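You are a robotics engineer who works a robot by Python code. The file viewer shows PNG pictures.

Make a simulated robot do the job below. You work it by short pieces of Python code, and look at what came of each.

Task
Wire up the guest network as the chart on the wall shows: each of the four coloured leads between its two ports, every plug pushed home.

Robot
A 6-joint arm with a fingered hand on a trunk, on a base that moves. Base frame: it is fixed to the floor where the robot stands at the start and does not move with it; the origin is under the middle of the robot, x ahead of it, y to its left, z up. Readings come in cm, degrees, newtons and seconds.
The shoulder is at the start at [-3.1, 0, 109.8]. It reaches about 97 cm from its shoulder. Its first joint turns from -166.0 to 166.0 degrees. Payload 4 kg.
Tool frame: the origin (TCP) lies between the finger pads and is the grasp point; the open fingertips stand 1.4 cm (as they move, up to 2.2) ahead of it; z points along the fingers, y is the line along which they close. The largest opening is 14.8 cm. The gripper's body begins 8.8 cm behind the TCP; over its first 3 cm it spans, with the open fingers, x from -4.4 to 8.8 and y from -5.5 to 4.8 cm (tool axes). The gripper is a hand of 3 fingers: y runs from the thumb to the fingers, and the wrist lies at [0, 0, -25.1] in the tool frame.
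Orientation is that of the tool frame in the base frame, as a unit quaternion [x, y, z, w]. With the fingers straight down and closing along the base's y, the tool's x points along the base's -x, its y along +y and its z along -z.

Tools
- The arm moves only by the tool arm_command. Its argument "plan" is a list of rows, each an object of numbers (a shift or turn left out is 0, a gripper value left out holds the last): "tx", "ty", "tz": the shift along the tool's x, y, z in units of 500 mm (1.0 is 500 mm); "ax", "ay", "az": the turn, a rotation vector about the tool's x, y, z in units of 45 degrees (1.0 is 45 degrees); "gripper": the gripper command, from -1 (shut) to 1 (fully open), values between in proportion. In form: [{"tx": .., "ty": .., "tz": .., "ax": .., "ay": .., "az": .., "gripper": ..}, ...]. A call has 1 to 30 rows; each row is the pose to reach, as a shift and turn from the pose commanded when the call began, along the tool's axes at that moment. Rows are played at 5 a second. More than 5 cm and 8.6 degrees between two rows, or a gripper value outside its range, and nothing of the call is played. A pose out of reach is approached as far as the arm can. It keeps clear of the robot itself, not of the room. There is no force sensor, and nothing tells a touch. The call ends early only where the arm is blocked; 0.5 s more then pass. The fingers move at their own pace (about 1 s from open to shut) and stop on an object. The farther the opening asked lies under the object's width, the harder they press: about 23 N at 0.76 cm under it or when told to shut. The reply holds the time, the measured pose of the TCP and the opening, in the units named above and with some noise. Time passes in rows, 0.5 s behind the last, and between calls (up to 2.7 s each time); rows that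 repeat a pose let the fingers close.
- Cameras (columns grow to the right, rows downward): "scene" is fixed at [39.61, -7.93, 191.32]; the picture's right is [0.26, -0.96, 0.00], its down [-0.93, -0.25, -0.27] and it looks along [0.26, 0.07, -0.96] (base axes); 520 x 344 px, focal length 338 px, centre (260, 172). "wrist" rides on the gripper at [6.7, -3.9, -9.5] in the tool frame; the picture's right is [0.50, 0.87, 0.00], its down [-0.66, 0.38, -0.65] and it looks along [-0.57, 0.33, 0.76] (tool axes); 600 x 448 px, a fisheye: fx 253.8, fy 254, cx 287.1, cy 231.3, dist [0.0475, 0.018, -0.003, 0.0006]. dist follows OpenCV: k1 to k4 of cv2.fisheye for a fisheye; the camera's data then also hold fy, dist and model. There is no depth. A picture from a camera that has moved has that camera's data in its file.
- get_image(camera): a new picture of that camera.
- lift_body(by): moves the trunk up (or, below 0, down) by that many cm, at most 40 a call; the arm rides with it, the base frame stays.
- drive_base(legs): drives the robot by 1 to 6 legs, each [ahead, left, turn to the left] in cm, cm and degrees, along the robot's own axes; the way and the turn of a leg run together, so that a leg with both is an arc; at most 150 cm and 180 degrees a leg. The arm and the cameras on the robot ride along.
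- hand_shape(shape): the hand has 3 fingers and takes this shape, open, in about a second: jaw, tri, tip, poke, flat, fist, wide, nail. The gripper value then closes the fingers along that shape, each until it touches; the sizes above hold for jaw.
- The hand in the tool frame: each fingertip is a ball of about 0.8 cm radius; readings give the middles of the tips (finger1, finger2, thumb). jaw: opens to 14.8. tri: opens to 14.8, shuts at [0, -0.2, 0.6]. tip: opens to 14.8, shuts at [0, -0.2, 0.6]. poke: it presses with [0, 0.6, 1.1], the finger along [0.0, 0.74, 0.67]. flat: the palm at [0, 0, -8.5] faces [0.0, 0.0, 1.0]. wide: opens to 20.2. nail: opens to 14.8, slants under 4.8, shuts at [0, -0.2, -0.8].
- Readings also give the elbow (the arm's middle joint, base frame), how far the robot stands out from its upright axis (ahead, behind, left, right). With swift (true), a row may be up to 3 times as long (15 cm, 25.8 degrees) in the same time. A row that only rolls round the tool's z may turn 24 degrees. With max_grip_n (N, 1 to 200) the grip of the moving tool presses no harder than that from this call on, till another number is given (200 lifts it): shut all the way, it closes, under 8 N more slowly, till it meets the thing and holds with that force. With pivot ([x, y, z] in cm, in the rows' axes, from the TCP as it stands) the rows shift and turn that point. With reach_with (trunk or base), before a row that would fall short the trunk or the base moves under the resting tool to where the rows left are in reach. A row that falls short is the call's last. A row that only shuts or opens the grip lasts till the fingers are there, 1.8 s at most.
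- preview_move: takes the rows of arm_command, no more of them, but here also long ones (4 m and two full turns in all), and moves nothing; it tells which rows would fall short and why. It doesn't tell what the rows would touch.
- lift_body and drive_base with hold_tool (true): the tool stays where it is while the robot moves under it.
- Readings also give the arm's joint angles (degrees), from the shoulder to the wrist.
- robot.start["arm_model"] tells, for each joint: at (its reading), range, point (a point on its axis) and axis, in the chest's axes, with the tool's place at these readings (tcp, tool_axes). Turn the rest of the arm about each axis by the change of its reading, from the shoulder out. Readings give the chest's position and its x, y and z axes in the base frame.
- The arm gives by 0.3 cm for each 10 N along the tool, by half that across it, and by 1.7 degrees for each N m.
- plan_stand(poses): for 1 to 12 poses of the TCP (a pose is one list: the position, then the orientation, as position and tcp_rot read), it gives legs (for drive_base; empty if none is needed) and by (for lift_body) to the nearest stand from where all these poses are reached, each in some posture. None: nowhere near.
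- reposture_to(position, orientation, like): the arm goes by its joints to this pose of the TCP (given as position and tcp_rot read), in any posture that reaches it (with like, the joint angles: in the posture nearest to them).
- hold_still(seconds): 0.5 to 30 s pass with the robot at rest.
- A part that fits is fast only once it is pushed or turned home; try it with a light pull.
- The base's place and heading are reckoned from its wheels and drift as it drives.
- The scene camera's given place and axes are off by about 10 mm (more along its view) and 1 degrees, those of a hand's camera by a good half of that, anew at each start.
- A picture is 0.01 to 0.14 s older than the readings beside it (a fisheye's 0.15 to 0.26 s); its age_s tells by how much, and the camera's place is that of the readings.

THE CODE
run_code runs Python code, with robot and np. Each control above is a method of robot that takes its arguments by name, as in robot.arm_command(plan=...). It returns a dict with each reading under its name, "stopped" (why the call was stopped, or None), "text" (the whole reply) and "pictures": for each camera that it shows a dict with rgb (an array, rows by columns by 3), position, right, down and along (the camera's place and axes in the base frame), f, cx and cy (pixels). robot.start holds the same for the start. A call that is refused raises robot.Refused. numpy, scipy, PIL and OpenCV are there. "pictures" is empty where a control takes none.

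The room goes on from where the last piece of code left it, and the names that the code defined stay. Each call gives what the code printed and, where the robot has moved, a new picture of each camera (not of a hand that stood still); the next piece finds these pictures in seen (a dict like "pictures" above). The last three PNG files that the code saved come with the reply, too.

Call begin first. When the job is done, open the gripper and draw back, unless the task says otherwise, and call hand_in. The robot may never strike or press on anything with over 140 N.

Request:
begin()

```text
The code runs in /workdir/runs/start0.
t: 0.0
position: [28.36, 27.27, 109.88]
tcp_rot: [0.0, 1.0, -0.001, 0.0]
grip_width: 14.79
shape: jaw
fingertips: [[7.04, 4.07, 0.58], [-7.01, 4.14, 0.64], [-0.03, -8.22, 0.53]]
joint angles: [-45.2, 1.2, 0.0, 107.7, -6.9, 65.0, -42.2]
elbow: [6.0, 3.16, 146.46]
trunk travel left (down, up): [-25.0, 6.7]
robot x, y, heading: [-0.35, -0.06, 0.2]
stands out: [36.6, 29.3, 35.4, 26.0]
chest position: [-6.03, -0.17, 110.31]
chest axes: [[0.988, 0.0, -0.1542], [0.0, 1.0, 0.0], [0.1542, 0.0, 0.988]]
at 0 s; pictures: scene, wrist
```

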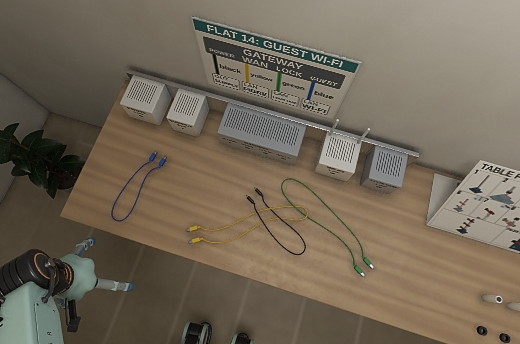

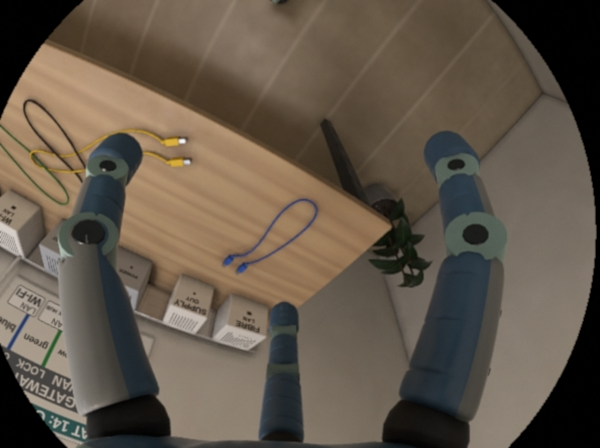

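```python
import numpy as np, cv2, json
from PIL import Image
S=robot.start
for k,v in S.items():
    if k!='pictures': print(k,':',v)
for c,p in S['pictures'].items():
    print(c,{k:v for k,v in p.items() if k!='rgb'})
im=Image.fromarray(S['pictures']['scene']['rgb'])
im.resize((1560,1032),Image.LANCZOS).save('s.png')
im.crop((180,5,380,135)).resize((1400,910),Image.LANCZOS).save('chart.png')
Image.fromarray(S['pictures']['wrist']['rgb']).rotate(180).resize((1500,1120),Image.LANCZOS).save('w.png')
```

```text
stopped : None
text : t: 0.0
position: [28.36, 27.27, 109.88]
tcp_rot: [0.0, 1.0, -0.001, 0.0]
grip_width: 14.79
shape: jaw
fingertips: [[7.04, 4.07, 0.58], [-7.01, 4.14, 0.64], [-0.03, -8.22, 0.53]]
joint angles: [-45.2, 1.2, 0.0, 107.7, -6.9, 65.0, -42.2]
elbow: [6.0, 3.16, 146.46]
trunk travel left (down, up): [-25.0, 6.7]
robot x, y, heading: [-0.35, -0.06, 0.2]
stands out: [36.6, 29.3, 35.4, 26.0]
chest position: [-6.03, -0.17, 110.31]
chest axes: [[0.988, 0.0, -0.1542], [0.0, 1.0, 0.0], [0.1542, 0.0, 0.988]]
t : 0.0
position : [28.36, 27.27, 109.88]
tcp_rot : [0.0, 1.0, -0.001, 0.0]
grip_width : 14.79
shape : jaw
fingertips : [[7.04, 4.07, 0.58], [-7.01, 4.14, 0.64], [-0.03, -8.22, 0.53]]
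joint angles : [-45.2, 1.2, 0.0, 107.7, -6.9, 65.0, -42.2]
elbow : [6.0, 3.16, 146.46]
trunk travel left (down, up) : [-25.0, 6.7]
robot x, y, heading : [-0.35, -0.06, 0.2]
stands out : [36.6, 29.3, 35.4, 26.0]
chest position : [-6.03, -0.17, 110.31]
chest axes : [[0.988, 0.0, -0.1542], [0.0, 1.0, 0.0], [0.1542, 0.0, 0.988]]
arm_model : {'at': [-45.19, 1.23, 0.0, 107.66, -6.94, 64.98, -42.21], 'range': [[-164.0, 164.0], [-84.0, 118.0], [0.0, 0.0], [2.0, 147.0], [-164.0, 164.0], [-115.0, 115.0], [-172.0, 172.0]], 'point': [[3.0, 0.0, -16.75], [3.0, 0.0, 0.0], [3.17, 0.17, 11.23], [6.25, 3.27, 37.35], [14.49, 11.57, 37.36], [30.16, 27.34, 29.75], [31.24, 27.34, 22.84]], 'axis': [[0.0, 0.0, -1.0], [-0.7095, 0.7047, 0.0], [0.0, 0.0, 0.0], [-0.7095, 0.7047, 0.0], [0.6667, 0.6712, -0.3239], [-0.7319, 0.6718, -0.1143], [0.1543, 0.0, -0.988]], 'slides': [False, False, False, False, False, False, False], 'tcp': [34.03, 27.34, 4.98], 'tool_axes': [[-0.988, 0.0, -0.1543], [0.0, 1.0, 0.0], [0.1543, 0.0, -0.988]]}
scene {'position': array([ 39.61,  -7.93, 191.32]), 'right': array([ 0.2632, -0.9647,  0.    ]), 'down': array([-0.9286, -0.2534, -0.2712]), 'along': array([ 0.2617,  0.0714, -0.9625]), 'f': 338.3, 'cx': 260.0, 'cy': 172.0, 'age_s': 0.07}
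wrist {'position': array([ 21.57,  23.47, 119.36]), 'right': array([-0.5006,  0.8656,  0.0009]), 'down': array([0.6542, 0.3777, 0.6553]), 'along': array([ 0.5669,  0.3287, -0.7554]), 'f': 253.8, 'cx': 287.1, 'cy': 231.3, 'fy': 254.0, 'dist': array([ 0.0475,  0.018 , -0.003 ,  0.0006]), 'model': 'fisheye', 'age_s': 0.224}
at 0 s; pictures: s.png, chart.png, w.png
```

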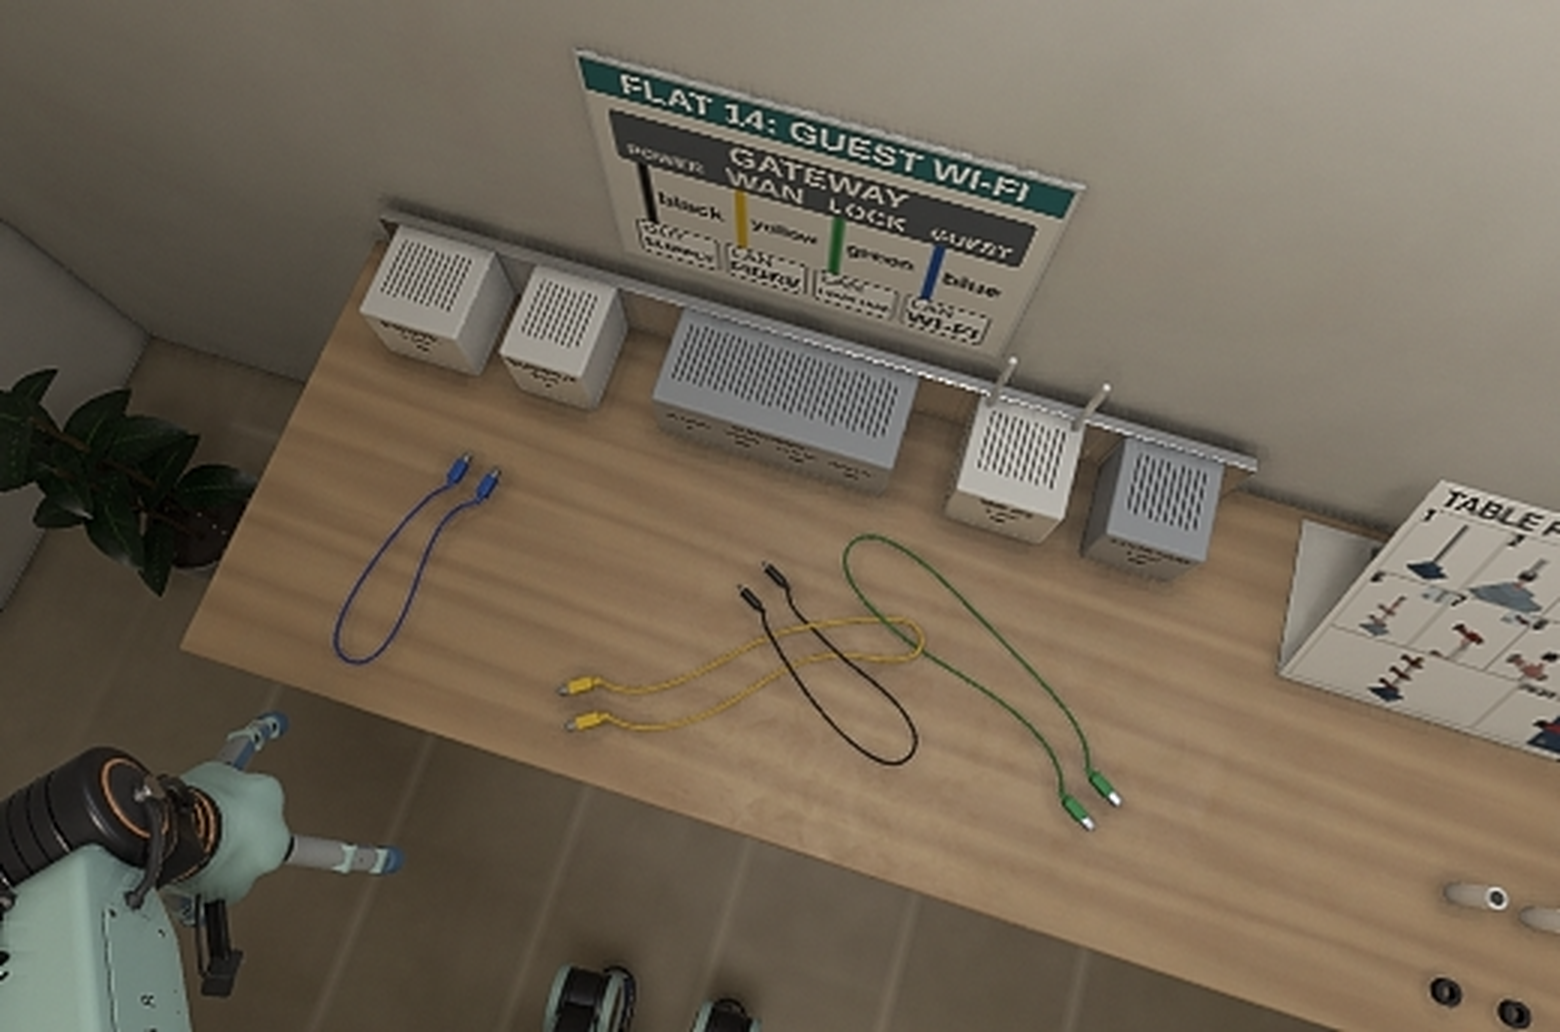

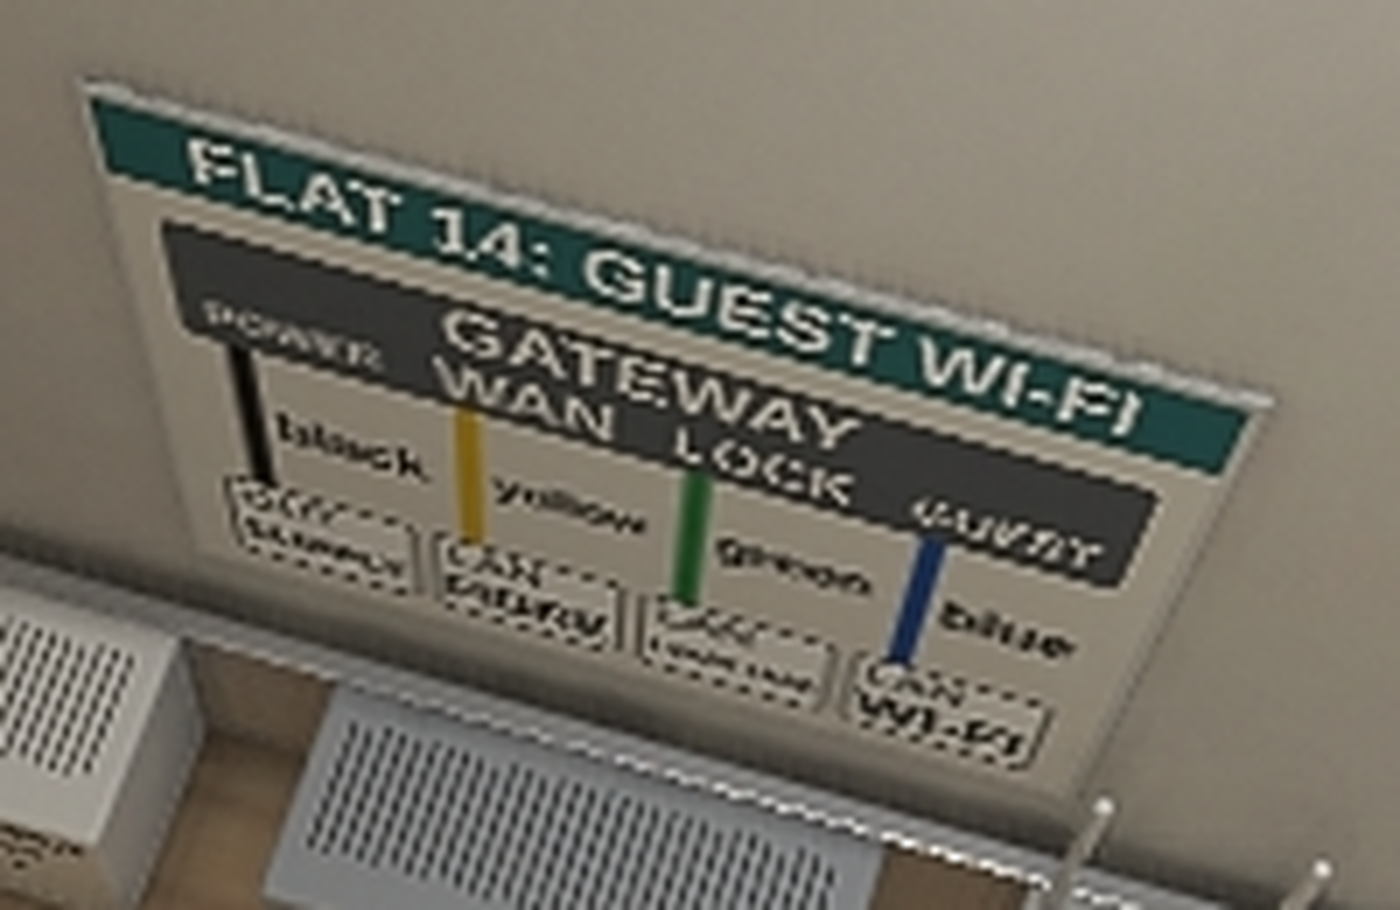

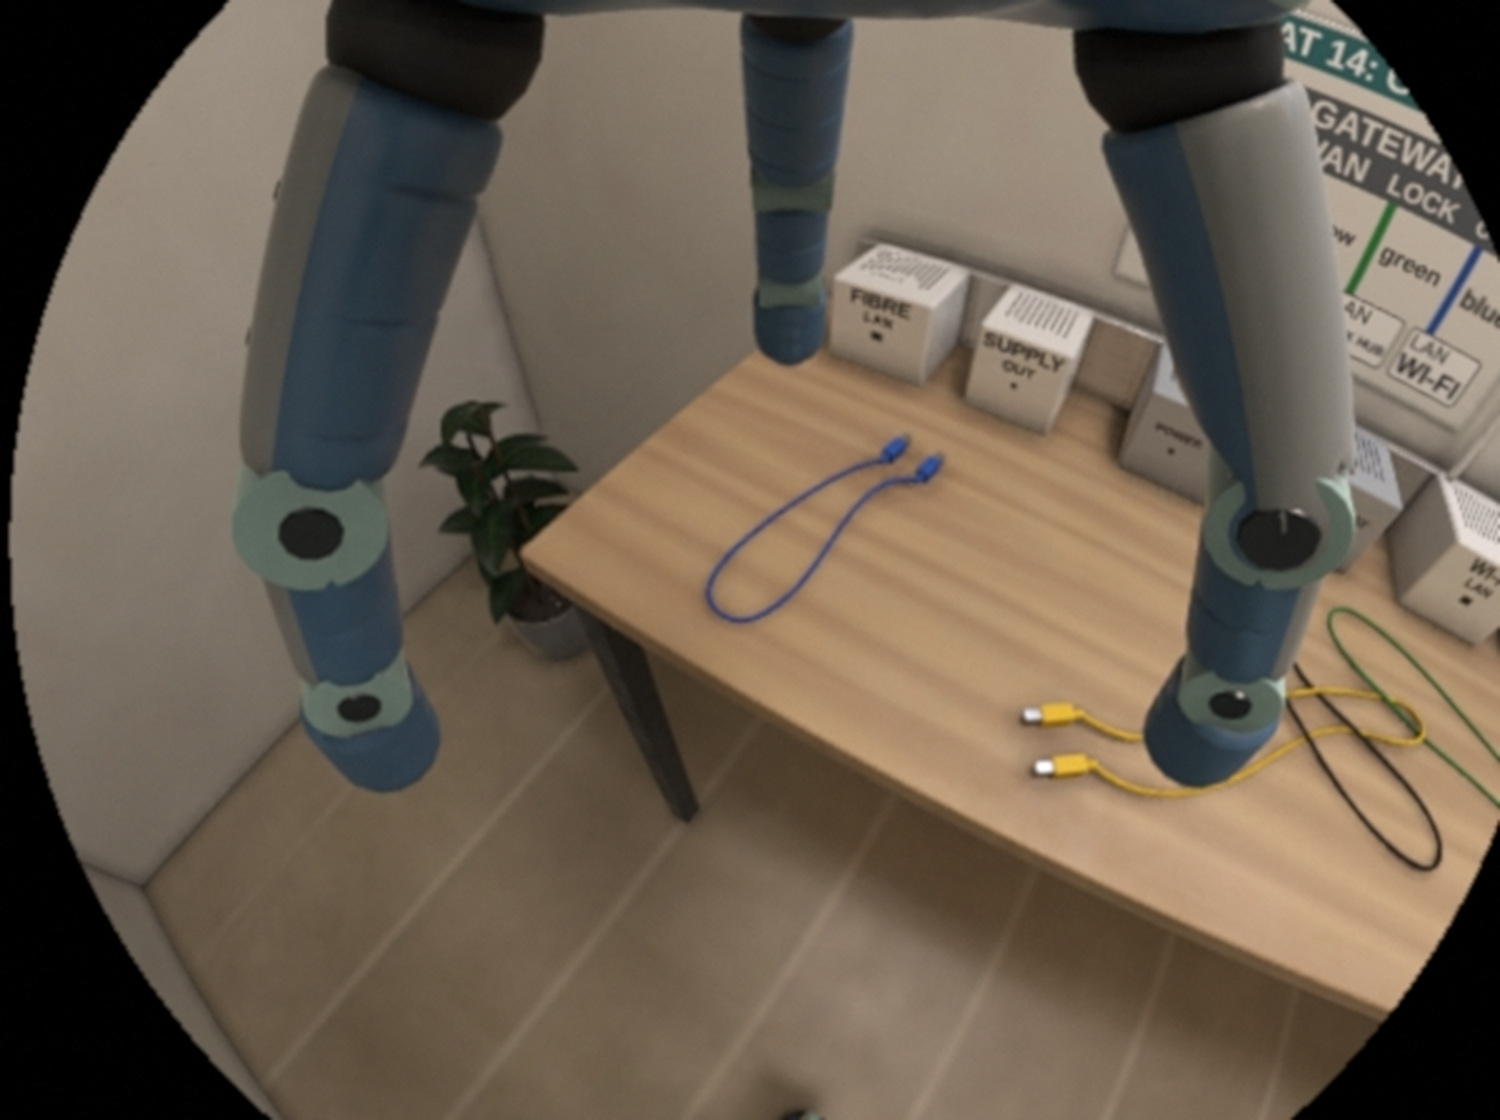

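```python
from scipy.spatial.transform import Rotation as Rot, Slerp
import time
np.set_printoptions(precision=2,suppress=True,linewidth=160)
def ray(p,u,v):
    x=(u-p['cx'])/p['f']; y=(v-p['cy'])/p.get('fy',p['f'])
    if p.get('model')=='fisheye':
        rd=np.hypot(x,y); th=rd; k=p['dist']
        for _ in range(20):
            g=th*(1+k[0]*th**2+k[1]*th**4+k[2]*th**6+k[3]*th**8)-rd
            dg=1+3*k[0]*th**2+5*k[1]*th**4+7*k[2]*th**6+9*k[3]*th**8
            th-=g/dg
        d=np.array([np.sin(th)*x/max(rd,1e-9),np.sin(th)*y/max(rd,1e-9),np.cos(th)])
    else:
        d=np.array([x,y,1.]); d/=np.linalg.norm(d)
    return np.array(p['position'],float), d[0]*np.array(p['right'])+d[1]*np.array(p['down'])+d[2]*np.array(p['along'])
def proj(p,P):
    P=np.asarray(P,float); d=P-np.array(p['position'])
    x=d@np.array(p['right']); y=d@np.array(p['down']); z=d@np.array(p['along'])
    if p.get('model')=='fisheye':
        r=np.hypot(x,y); th=np.arctan2(r,z); k=p['dist']
        rd=th*(1+k[0]*th**2+k[1]*th**4+k[2]*th**6+k[3]*th**8)
        s=rd/np.maximum(r,1e-9)
        return np.stack([p['cx']+p['f']*x*s,p['cy']+p['fy']*y*s],-1)
    return np.stack([p['cx']+p['f']*x/z,p['cy']+p['f']*y/z],-1)
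def tri(rays):
    A=np.zeros((3,3));b=np.zeros(3)
    for o,d in rays:
        d=d/np.linalg.norm(d);M=np.eye(3)-np.outer(d,d);A+=M;b+=M@o
    P=np.linalg.solve(A,b)
    return P,[np.linalg.norm(np.cross(P-o,d/np.linalg.norm(d))) for o,d in rays]
def onz(p,u,v,z):
    o,d=ray(p,u,v); return o+d*(z-o[2])/d[2]
def onx(p,u,v,x):
    o,d=ray(p,u,v); return o+d*(x-o[0])/d[0]
sc=S['pictures']['scene']; wr=S['pictures']['wrist']
def w0(u,v): return ray(wr,599.5-u/2.5,447.5-v/2.5)
def s0(u,v): return ray(sc,u/3-.5,v/3-.5)
for n,a,b in [('corner',(181,648),(523,555)),('blue1',(459,470),(895,448)),('blue2',(488,486),(929,467)),('y1',(581,685),(1060,714)),('y2',(590,721),(1073,765)),('fibre top fr',(456,341),(935,304)),('fibre bot fr',(478,375),(920,382)),('supply top fr',(580,378),(1078,345)),('supply bot fr',(594,410),(1044,432)),('fibre port',(424,347),(877,336))]:
    print(n,tri([s0(*a),w0(*b)]))
```

```text
corner (array([38.45, 59.14, 80.38]), [np.float64(0.7087617039387012), np.float64(0.7087617039387117)])
blue1 (array([65.19, 36.84, 81.45]), [np.float64(0.30340652947682684), np.float64(0.3034065294768348)])
blue2 (array([64.22, 33.03, 81.57]), [np.float64(0.23393819663522608), np.float64(0.23393819663522147)])
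y1 (array([45.68, 15.88, 82.04]), [np.float64(0.09491388268029541), np.float64(0.09491388268029415)])
y2 (array([42.41, 13.88, 82.04]), [np.float64(0.0390371692576432), np.float64(0.03903716925764798)])
fibre top fr (array([76.83, 38.5 , 90.67]), [np.float64(0.26556818060840165), np.float64(0.26556818060840653)])
fibre bot fr (array([76.86, 38.78, 81.28]), [np.float64(0.33838764556049683), np.float64(0.33838764556053275)])
supply top fr (array([75.93, 24.12, 91.59]), [np.float64(0.04869282371182066), np.float64(0.0486928237118186)])
supply bot fr (array([76.39, 24.61, 80.87]), [np.float64(0.15452982382881952), np.float64(0.15452982382880429)])
fibre port (array([77.31, 44.37, 84.87]), [np.float64(0.34251305225026735), np.float64(0.34251305225025286)])
at 0 s; pictures: none, as the robot has not moved
```

```python
def ortho(p,z,xr,yr,s=10,grid=10):
    xs=np.arange(xr[1],xr[0],-1/s); ys=np.arange(yr[1],yr[0],-1/s)
    X,Y=np.meshgrid(xs,ys,indexing='ij')
    uv=proj(p,np.stack([X,Y,np.full_like(X,z)],-1)).astype(np.float32)
    im=cv2.remap(np.ascontiguousarray(p['rgb']),uv[...,0],uv[...,1],cv2.INTER_CUBIC)
    if grid:
        for x in np.arange(np.ceil(xr[0]/grid)*grid,xr[1],grid):
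            r=int(round((xr[1]-x)*s)); cv2.line(im,(0,r),(12,r),(255,255,255),1); cv2.putText(im,'%g'%x,(14,r+4),0,0.45,(255,255,255),1)
            for y in np.arange(np.ceil(yr[0]/grid)*grid,yr[1],grid):
                c=int(round((yr[1]-y)*s)); cv2.drawMarker(im,(c,r),(255,255,255),cv2.MARKER_CROSS,5,1)
        for y in np.arange(np.ceil(yr[0]/grid)*grid,yr[1],grid):
            c=int(round((yr[1]-y)*s)); cv2.putText(im,'%g'%y,(c-10,14),0,0.45,(255,255,255),1)
    return im
def save(im,n): Image.fromarray(im).save(n)
save(ortho(sc,81.3,(20,100),(-80,70),10),'top.png')
def Rdown(yaw=0,tilt=0,roll=0):
    # yaw: direction in which -x of the tool points; tilt>0: fingers point forward-down (hand leans back)
    R0=np.array([[-1,0,0],[0,1,0],[0,0,-1.]])
    return Rot.from_euler('z',yaw,degrees=True).as_matrix()@Rot.from_euler('y',-tilt,degrees=True).as_matrix()@Rot.from_euler('x',roll,degrees=True).as_matrix()@R0
def quat(R): return Rot.from_matrix(R).as_quat().tolist()
print(Rdown(0,30))
for t in (0,20,30):
  for y in (44,15,0,-40):
    print(t,y,robot.plan_stand(poses=[[75,y,85]+quat(Rdown(0,t))])['text'])
print(onz(sc,590/3,1000/3,15))
```

```text
[[-0.87  0.    0.5 ]
 [ 0.    1.    0.  ]
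 [-0.5   0.   -0.87]]
0 44 legs: [[22.5, 30.0, 0.0]]
by: 0.0
0 15 legs: [[22.5, 0.0, 0.0]]
by: 0.0
0 0 legs: [[22.5, 0.0, 0.0]]
by: 0.0
0 -40 legs: [[22.5, -22.5, 0.0]]
by: 0.0
20 44 legs: [[22.5, 15.0, 0.0]]
by: 0.0
20 15 legs: [[15.0, 0.0, 0.0]]
by: 0.0
20 0 legs: [[15.0, 0.0, 0.0]]
by: 0.0
20 -40 legs: [[22.5, -7.5, 0.0]]
by: 0.0
30 44 legs: [[22.5, 7.5, 0.0]]
by: 0.0
30 15 legs: [[15.0, 0.0, 0.0]]
by: 0.0
30 0 legs: [[7.5, 0.0, 0.0]]
by: 0.0
30 -40 legs: [[15.0, -15.0, 0.0]]
by: 0.0
[ 2.4  13.25 15.  ]
at 0 s; pictures: scene, wrist, top.png
```

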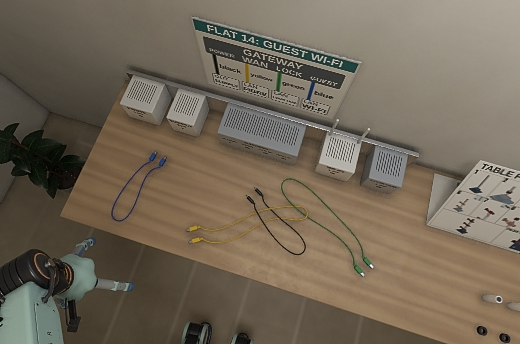

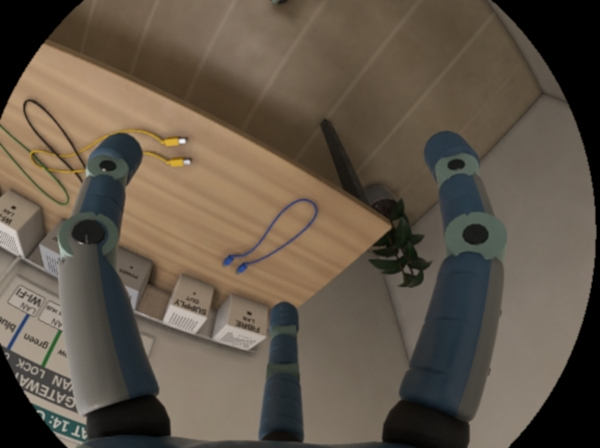

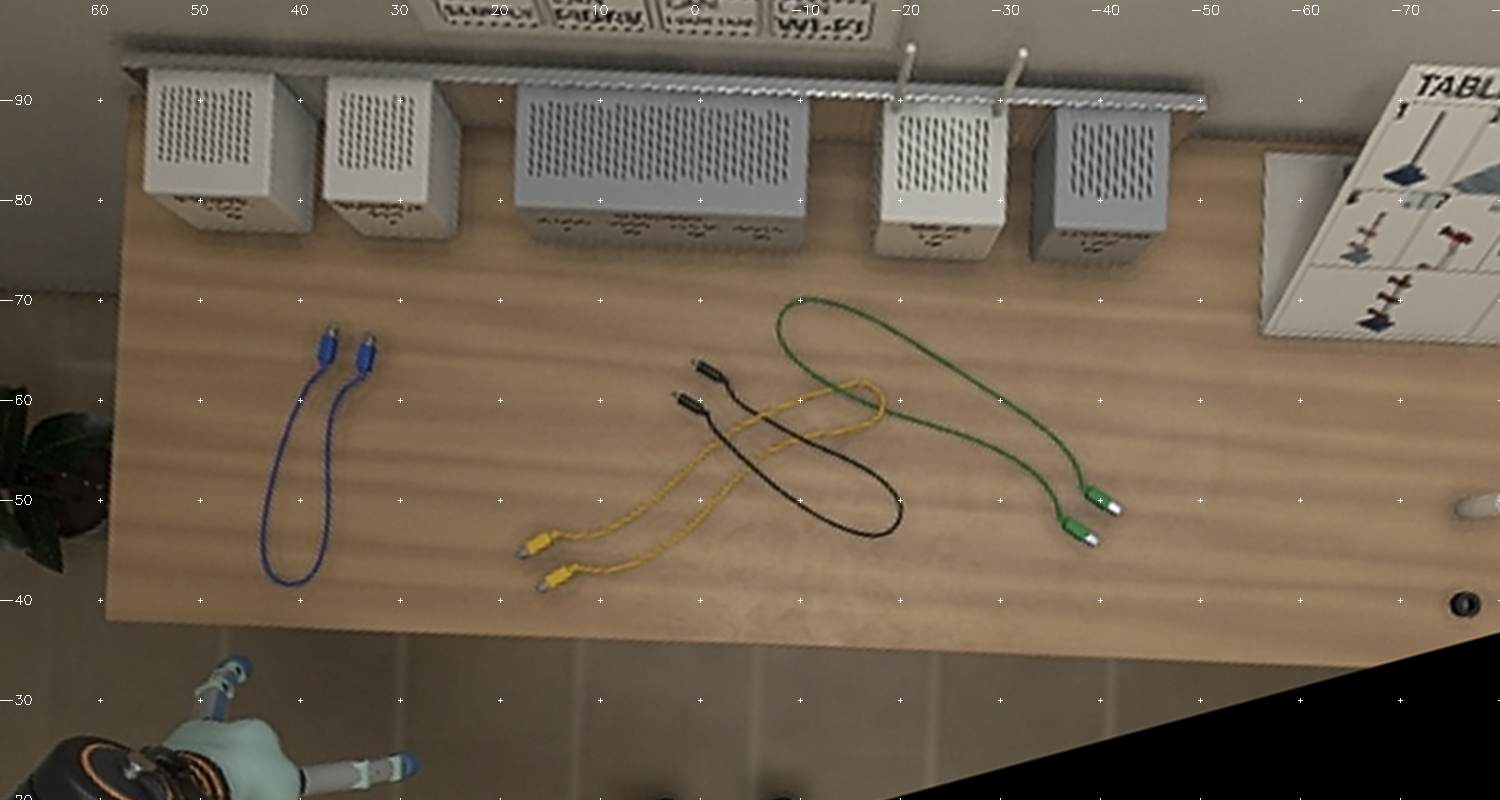

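```python
last=dict(S); LOG=[]
def upd(r):
    global last
    if 'position' in r: last=r
    LOG.append({k:v for k,v in r.items() if k not in('pictures','text')})
    if r.get('stopped'): print('STOPPED:',r['stopped'])
    return r
def pose(r=None):
    r=r or last
    return np.array(r['position'],float),Rot.from_quat(r['tcp_rot']).as_matrix()
def rows_to(P0,R0,wps,g=None,step=3.0,astep=6.0):
    rows=[];Pp,Rp=P0,R0
    for P,R in wps:
        P=np.array(P,float)
        rv=Rot.from_matrix(Rp.T@R).as_rotvec()
        n=max(1,int(np.ceil(max(np.linalg.norm(P-Pp)/step,np.degrees(np.linalg.norm(rv))/astep)-1e-6)))
        for i in range(1,n+1):
            rows.append((Pp+(P-Pp)*i/n,Rp@Rot.from_rotvec(rv*i/n).as_matrix()))
        Pp,Rp=P,R
    return rows
def mkrow(P0,R0,P,R,g=None):
    t=R0.T@(P-P0)/50; a=np.degrees(Rot.from_matrix(R0.T@R).as_rotvec())/45
    d=dict(tx=t[0],ty=t[1],tz=t[2],ax=a[0],ay=a[1],az=a[2]); d={k:float(v) for k,v in d.items()}
    if g is not None: d['gripper']=float(g)
    return d
CMD=[np.array(S['position'],float),Rot.from_quat(S['tcp_rot']).as_matrix()]
def sync():
    CMD[0],CMD[1]=pose()
def path(wps,g=None,step=3.0,astep=6.0,**kw):
    rows=rows_to(CMD[0],CMD[1],wps,g,step,astep)
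    while rows:
        ch,rows=rows[:30],rows[30:]
        r=upd(robot.arm_command(plan=[mkrow(CMD[0],CMD[1],P,R,g) for P,R in ch],**kw))
        if r.get('stopped'):
            print(r['text']); sync(); return r
        CMD[0],CMD[1]=ch[-1]
    return r
def go(P,R=None,g=None,**kw):
    return path([(np.array(P,float),CMD[1] if R is None else R)],g,**kw)
def grip(g,**kw):
    return upd(robot.arm_command(plan=[dict(gripper=float(g))],**kw))
def st(r=None):
    r=r or last;P,R=pose(r)
    print('t',r['t'],'P',P,'err',P-CMD[0],'rot err',np.degrees(Rot.from_matrix(R@CMD[1].T).as_rotvec()),'w',r['grip_width'],'tips',r['fingertips'],'J',r['joint angles'],'base',r['robot x, y, heading'])
def pic(c='wrist'):
    r=robot.get_image(camera=c); p=r['pictures'][c]
    if 'position' in r: upd(r)
    return p
def up(p,n,s=2.5,box=None,rot=False):
    im=Image.fromarray(p['rgb'])
    if box: im=im.crop(box)
    im=im.resize((int(im.width*s),int(im.height*s)),Image.BICUBIC)
    if rot: im=im.rotate(180)
    im.save(n)
r=upd(robot.hand_shape(shape='nail')); print(r['text'])
for g in (0,-0.3,-0.5,-0.7,-0.8,-0.9,-1):
    r=grip(g); print(g,r['grip_width'],r['fingertips'],r['t'])
print(r['text'])
r=robot.get_image(camera='wrist'); print(r.keys()); print(r['text'])
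```

```text
t: 0.9
position: [28.36, 27.27, 109.88]
tcp_rot: [0.0, 1.0, -0.001, 0.0]
grip_width: 14.79
shape: nail
fingertips: [[7.04, 4.07, 0.58], [-7.01, 4.14, 0.64], [-0.03, -8.22, 0.53]]
joint angles: [-45.2, 1.2, 0.0, 107.7, -6.9, 65.0, -42.2]
elbow: [6.0, 3.16, 146.46]
trunk travel left (down, up): [-25.0, 6.7]
robot x, y, heading: [-0.35, -0.06, 0.2]
stands out: [36.6, 29.3, 35.4, 26.0]
chest position: [-6.03, -0.17, 110.31]
chest axes: [[0.988, 0.0, -0.1542], [0.0, 1.0, 0.0], [0.1542, 0.0, 0.988]]
0 7.15 [[3.69, 2.08, 0.64], [-3.77, 2.12, 0.53], [-0.11, -4.4, 0.57]] 2.9
-0.3 5.1 [[2.79, 1.57, -0.61], [-2.82, 1.65, -0.62], [-0.05, -3.31, -0.5]] 4.0
-0.5 3.77 [[2.34, 1.42, -0.82], [-2.26, 1.42, -0.86], [-0.07, -2.64, -0.79]] 5.2
-0.7 2.23 [[1.52, 0.77, -0.94], [-1.54, 0.82, -0.95], [-0.06, -1.85, -0.91]] 6.3
-0.8 1.4 [[1.32, 0.73, -0.76], [-1.37, 0.73, -0.8], [0.04, -1.47, -0.82]] 7.5
-0.9 0.6 [[0.8, 0.55, -0.82], [-0.8, 0.58, -0.9], [-0.05, -1.06, -0.99]] 8.6
-1 0.0 [[0.5, 0.42, -0.91], [-0.61, 0.27, -0.78], [0.02, -0.56, -0.92]] 9.4
t: 9.4
position: [28.36, 27.27, 109.87]
tcp_rot: [0.0, 1.0, -0.001, 0.0]
grip_width: 0.0
shape: nail
fingertips: [[0.5, 0.42, -0.91], [-0.61, 0.27, -0.78], [0.02, -0.56, -0.92]]
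joint angles: [-45.2, 1.2, 0.0, 107.7, -6.9, 65.0, -42.2]
elbow: [6.0, 3.16, 146.46]
joints allow a turn about the tool's z of: [210.0, -130.0]
trunk travel left (down, up): [-25.0, 6.7]
robot x, y, heading: [-0.35, -0.06, 0.2]
stands out: [34.1, 29.3, 35.4, 26.0]
chest position: [-6.03, -0.17, 110.31]
chest axes: [[0.988, 0.0, -0.1542], [0.0, 1.0, 0.0], [0.1542, 0.0, 0.988]]
dict_keys(['stopped', 'text', 'taken', 'pictures'])
taken
at 9 s; pictures: scene, wrist
```

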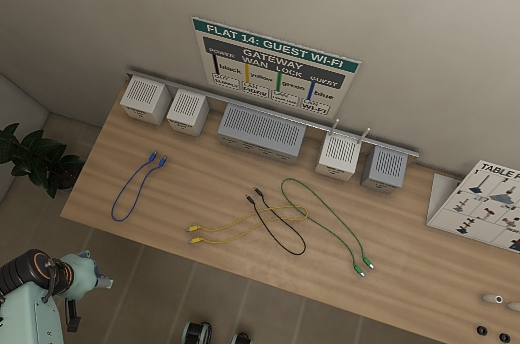

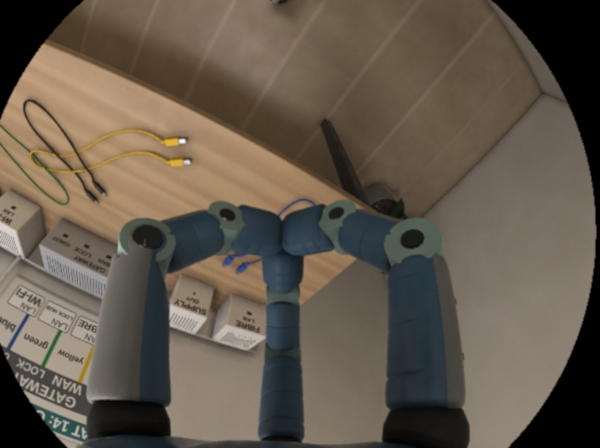

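```python
ims=[];ims2=[]
def both():
    a=pic('wrist');b=pic('scene')
    ims.append(np.array(Image.fromarray(a['rgb']).rotate(180)))
    ims2.append(np.array(Image.fromarray(b['rgb']).crop((50,235,150,335)).resize((400,400),Image.BICUBIC)))
r=grip(-0.8);both()
for sh in ('jaw','tip','tri'):
    r=upd(robot.hand_shape(shape=sh))
    for g in (-0.5,-0.8,-1):
        r=grip(g); print(sh,g,r['grip_width'],r['fingertips'],r['t'])
        if g==-0.8: both()
save(np.vstack([np.hstack(ims[:2]),np.hstack(ims[2:])]),'a.png'); save(np.hstack(ims2),'b.png')
```

```text
jaw -0.5 3.63 [[2.05, 1.27, 0.62], [-2.19, 1.24, 0.6], [0.02, -2.7, 0.57]] 13.8
jaw -0.8 1.46 [[1.38, 0.86, 0.62], [-1.38, 0.79, 0.6], [-0.06, -1.46, 0.59]] 14.9
jaw -1 0.0 [[0.56, 0.42, 0.72], [-0.58, 0.36, 0.7], [0.04, -0.56, 0.62]] 16.0
tip -0.5 3.72 [[2.16, 1.33, 0.57], [-2.21, 1.33, 0.44], [0.01, -2.57, 0.55]] 19.5
tip -0.8 1.42 [[1.32, 0.7, 0.53], [-1.27, 0.81, 0.69], [-0.01, -1.51, 0.59]] 21.0
tip -1 0.0 [[0.56, 0.29, 0.53], [-0.46, 0.29, 0.59], [0.04, -0.55, 0.66]] 22.1
tri -0.5 3.47 [[1.69, 1.07, 0.36], [-1.68, 1.0, 0.34], [0.03, -2.43, 0.55]] 25.4
tri -0.8 1.51 [[0.9, 0.49, 0.37], [-1.0, 0.5, 0.38], [-0.04, -1.18, 0.39]] 26.8
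tri -1 0.02 [[0.56, 0.37, 0.56], [-0.59, 0.34, 0.65], [0.11, -0.57, 0.57]] 27.9
at 28 s; pictures: scene, wrist, a.png, b.png
```

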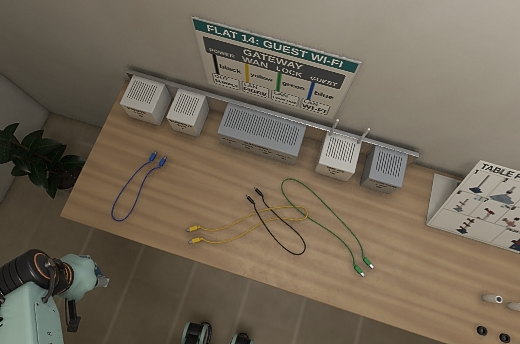

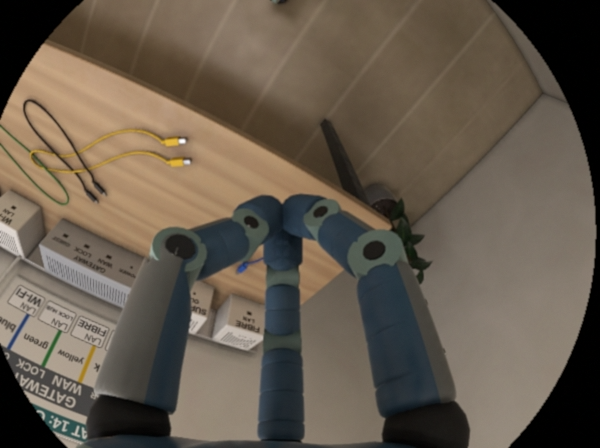

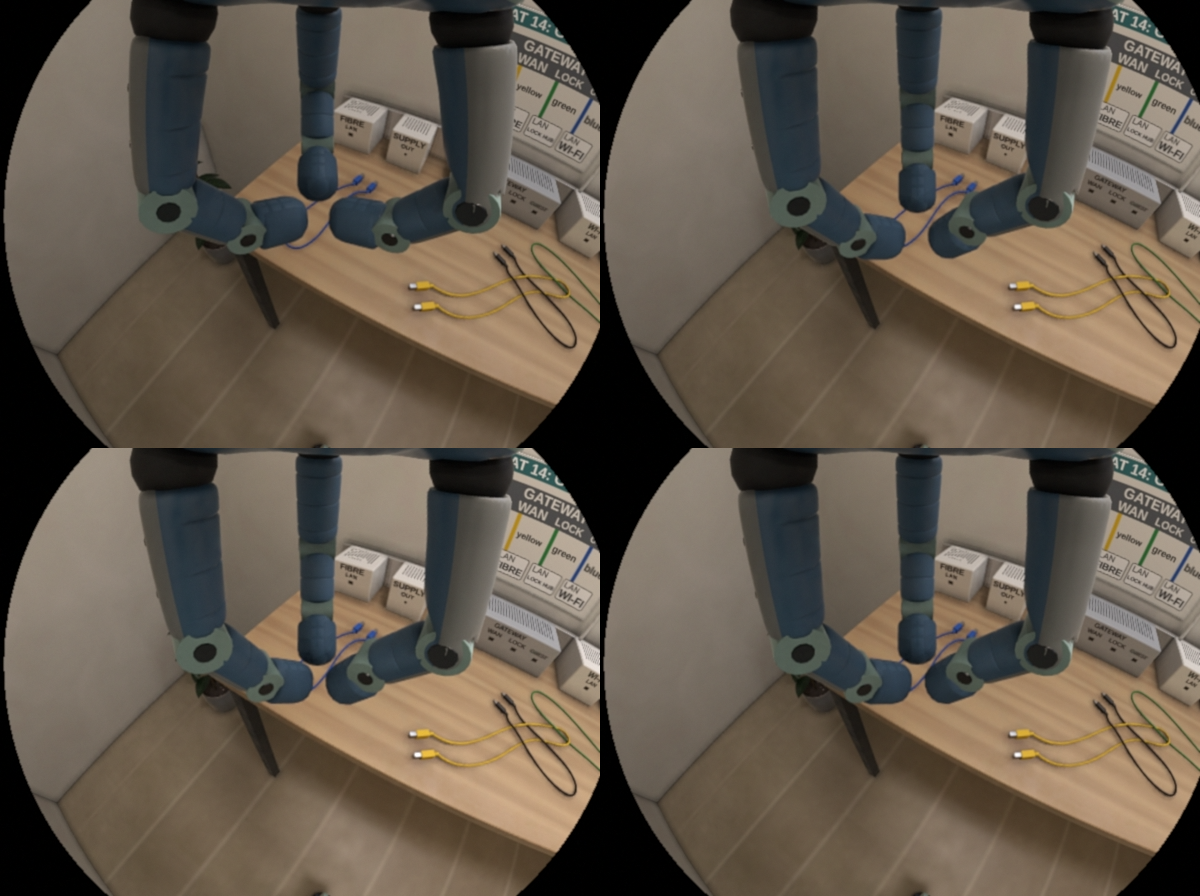

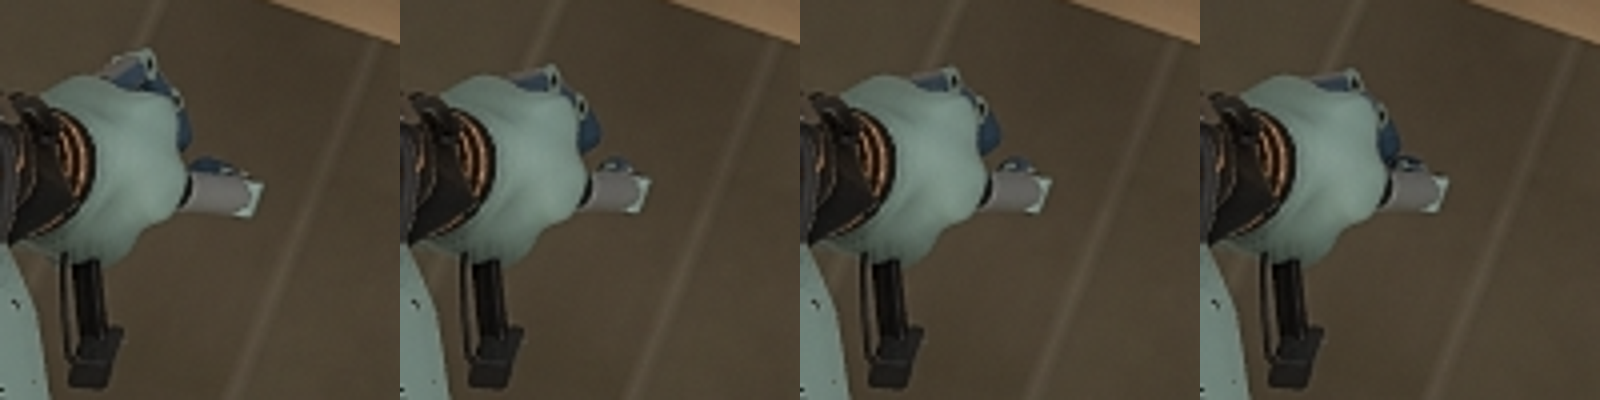

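```python
r=upd(robot.hand_shape(shape='jaw'))
r=go([48,10,108],Rdown(-60),g=1,step=4,astep=8); st()
r=go([48,5,108],Rdown(-190),g=1,step=4,astep=8); st()
p=pic(); up(p,'a.png',2,rot=True); print(r['text'])
```

```text
t 31.1 P [ 47.78  10.01 108.03] err [-0.22  0.01  0.03] rot err [-0.06 -0.1  -0.1 ] w 14.66 tips [[7.06, 4.14, 0.67], [-7.03, 4.12, 0.57], [-0.01, -8.2, 0.43]] J [-12.2, 14.7, 0.0, 88.9, -2.1, 67.7, -17.1] base [-0.35, -0.06, 0.2]
t 34.9 P [ 48.01   5.08 108.06] err [0.01 0.08 0.06] rot err [-0.01 -0.11 -0.21] w 14.66 tips [[7.06, 4.14, 0.67], [-7.03, 4.12, 0.57], [-0.01, -8.2, 0.43]] J [-6.2, 13.9, 0.0, 89.8, -1.1, 67.5, 106.7] base [-0.35, -0.06, 0.2]
t: 34.9
position: [48.01, 5.08, 108.06]
tcp_rot: [0.996, -0.089, 0.001, 0.0]
grip_width: 14.66
shape: jaw
fingertips: [[7.06, 4.14, 0.67], [-7.03, 4.12, 0.57], [-0.01, -8.2, 0.43]]
joint angles: [-6.2, 13.9, 0.0, 89.8, -1.1, 67.5, 106.7]
elbow: [14.64, 1.49, 142.96]
joints allow a turn about the tool's z of: [60.0, -270.0]
trunk travel left (down, up): [-25.0, 6.7]
robot x, y, heading: [-0.35, -0.06, 0.2]
stands out: [58.2, 29.3, 35.3, 26.0]
chest position: [-6.02, -0.18, 110.31]
chest axes: [[0.988, 0.0, -0.1543], [0.0, 1.0, 0.0001], [0.1543, -0.0001, 0.988]]
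at 35 s; pictures: scene, wrist, a.png
```

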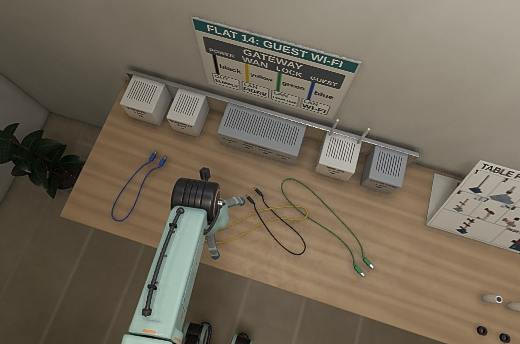

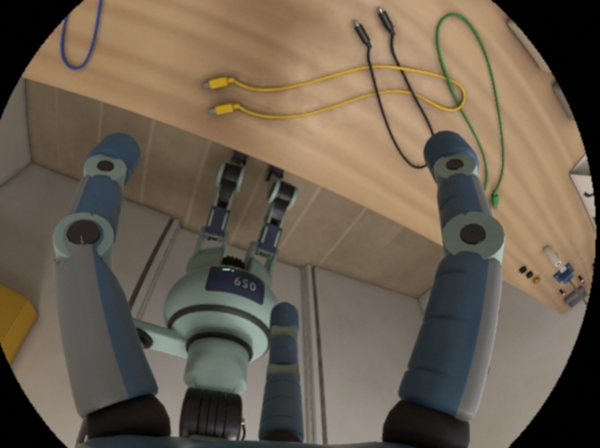

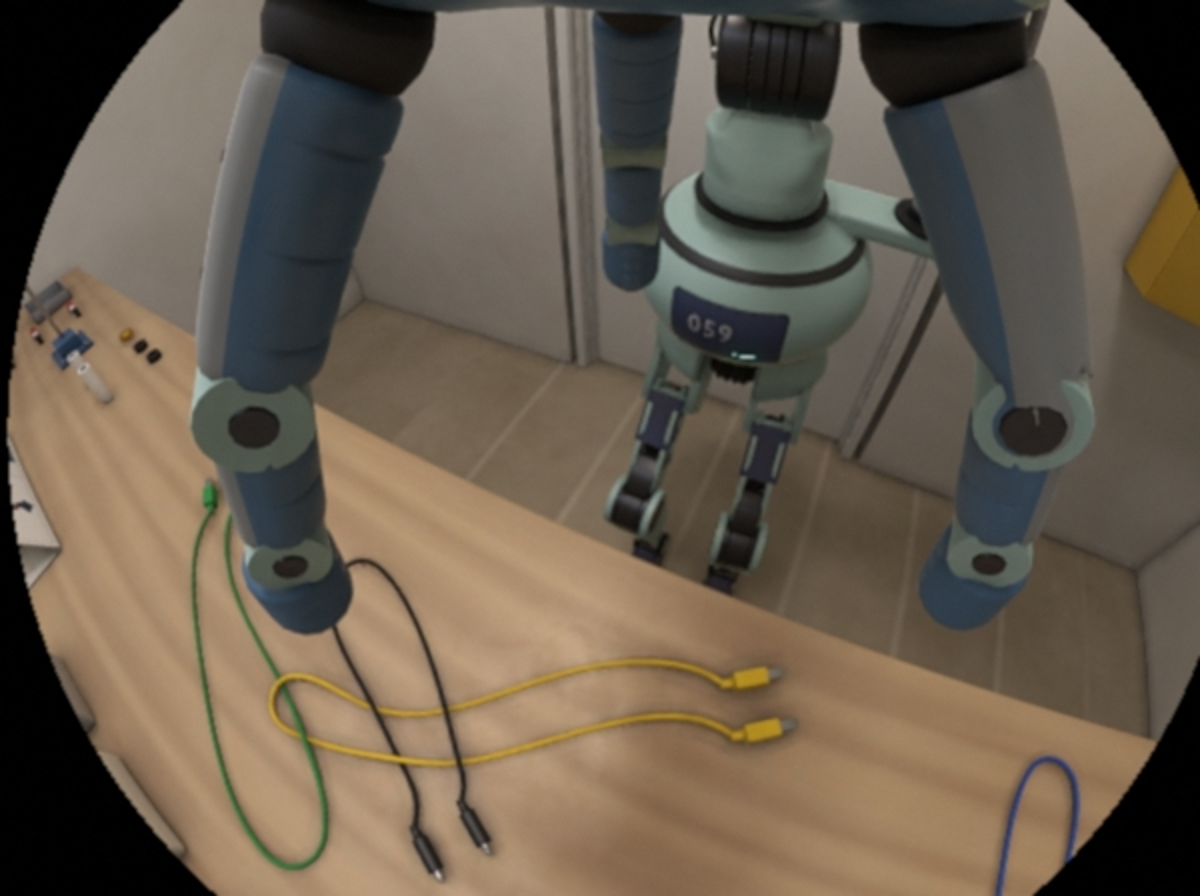

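```python
go([45,5,108],Rdown(-95),g=1,step=4,astep=8)
go([40,5,108],Rdown(0),g=1,step=4,astep=8)
r=upd(robot.drive_base(legs=[[15,0,0]])); print(r['text']); sync()
r=go([58,5,100],Rdown(-30,20),g=1,step=3,astep=6); st()
p=pic(); up(p,'a.png',2.5,rot=True); print({k:v for k,v in p.items() if k!='rgb'})
```

```text
t: 42.4
position: [55.08, 5.01, 107.97]
tcp_rot: [-0.001, 1.0, 0.0, 0.0]
grip_width: 14.66
shape: jaw
fingertips: [[7.06, 4.14, 0.67], [-7.03, 4.12, 0.57], [-0.01, -8.2, 0.43]]
joint angles: [-7.5, 2.4, 0.0, 106.5, -1.3, 62.4, -82.1]
elbow: [23.11, 0.5, 145.94]
trunk travel left (down, up): [-25.0, 6.7]
robot x, y, heading: [15.35, -0.33, -0.1]
stands out: [48.2, 29.3, 35.4, 26.0]
chest position: [9.0, -0.13, 110.29]
chest axes: [[0.9881, -0.0014, -0.1538], [0.0015, 1.0, 0.0], [0.1538, -0.0002, 0.9881]]
t 44.4 P [ 58.08   4.98 100.24] err [ 0.08 -0.02  0.24] rot err [-0.01 -0.03 -0.02] w 14.66 tips [[7.06, 4.14, 0.67], [-7.03, 4.12, 0.57], [-0.01, -8.2, 0.43]] J [-14.7, 4.9, 0.0, 121.2, -29.3, 34.2, -23.0] base [15.38, -0.33, -0.1]
{'position': array([ 47.94,   6.33, 106.85]), 'right': array([ 0.03,  0.99, -0.17]), 'down': array([0.53, 0.13, 0.84]), 'along': array([ 0.85, -0.11, -0.52]), 'f': 253.8, 'cx': 287.1, 'cy': 231.3, 'fy': 254.0, 'dist': array([ 0.05,  0.02, -0.  ,  0.  ]), 'model': 'fisheye', 'age_s': 0.237}
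at 44 s; pictures: scene, wrist, a.png
```

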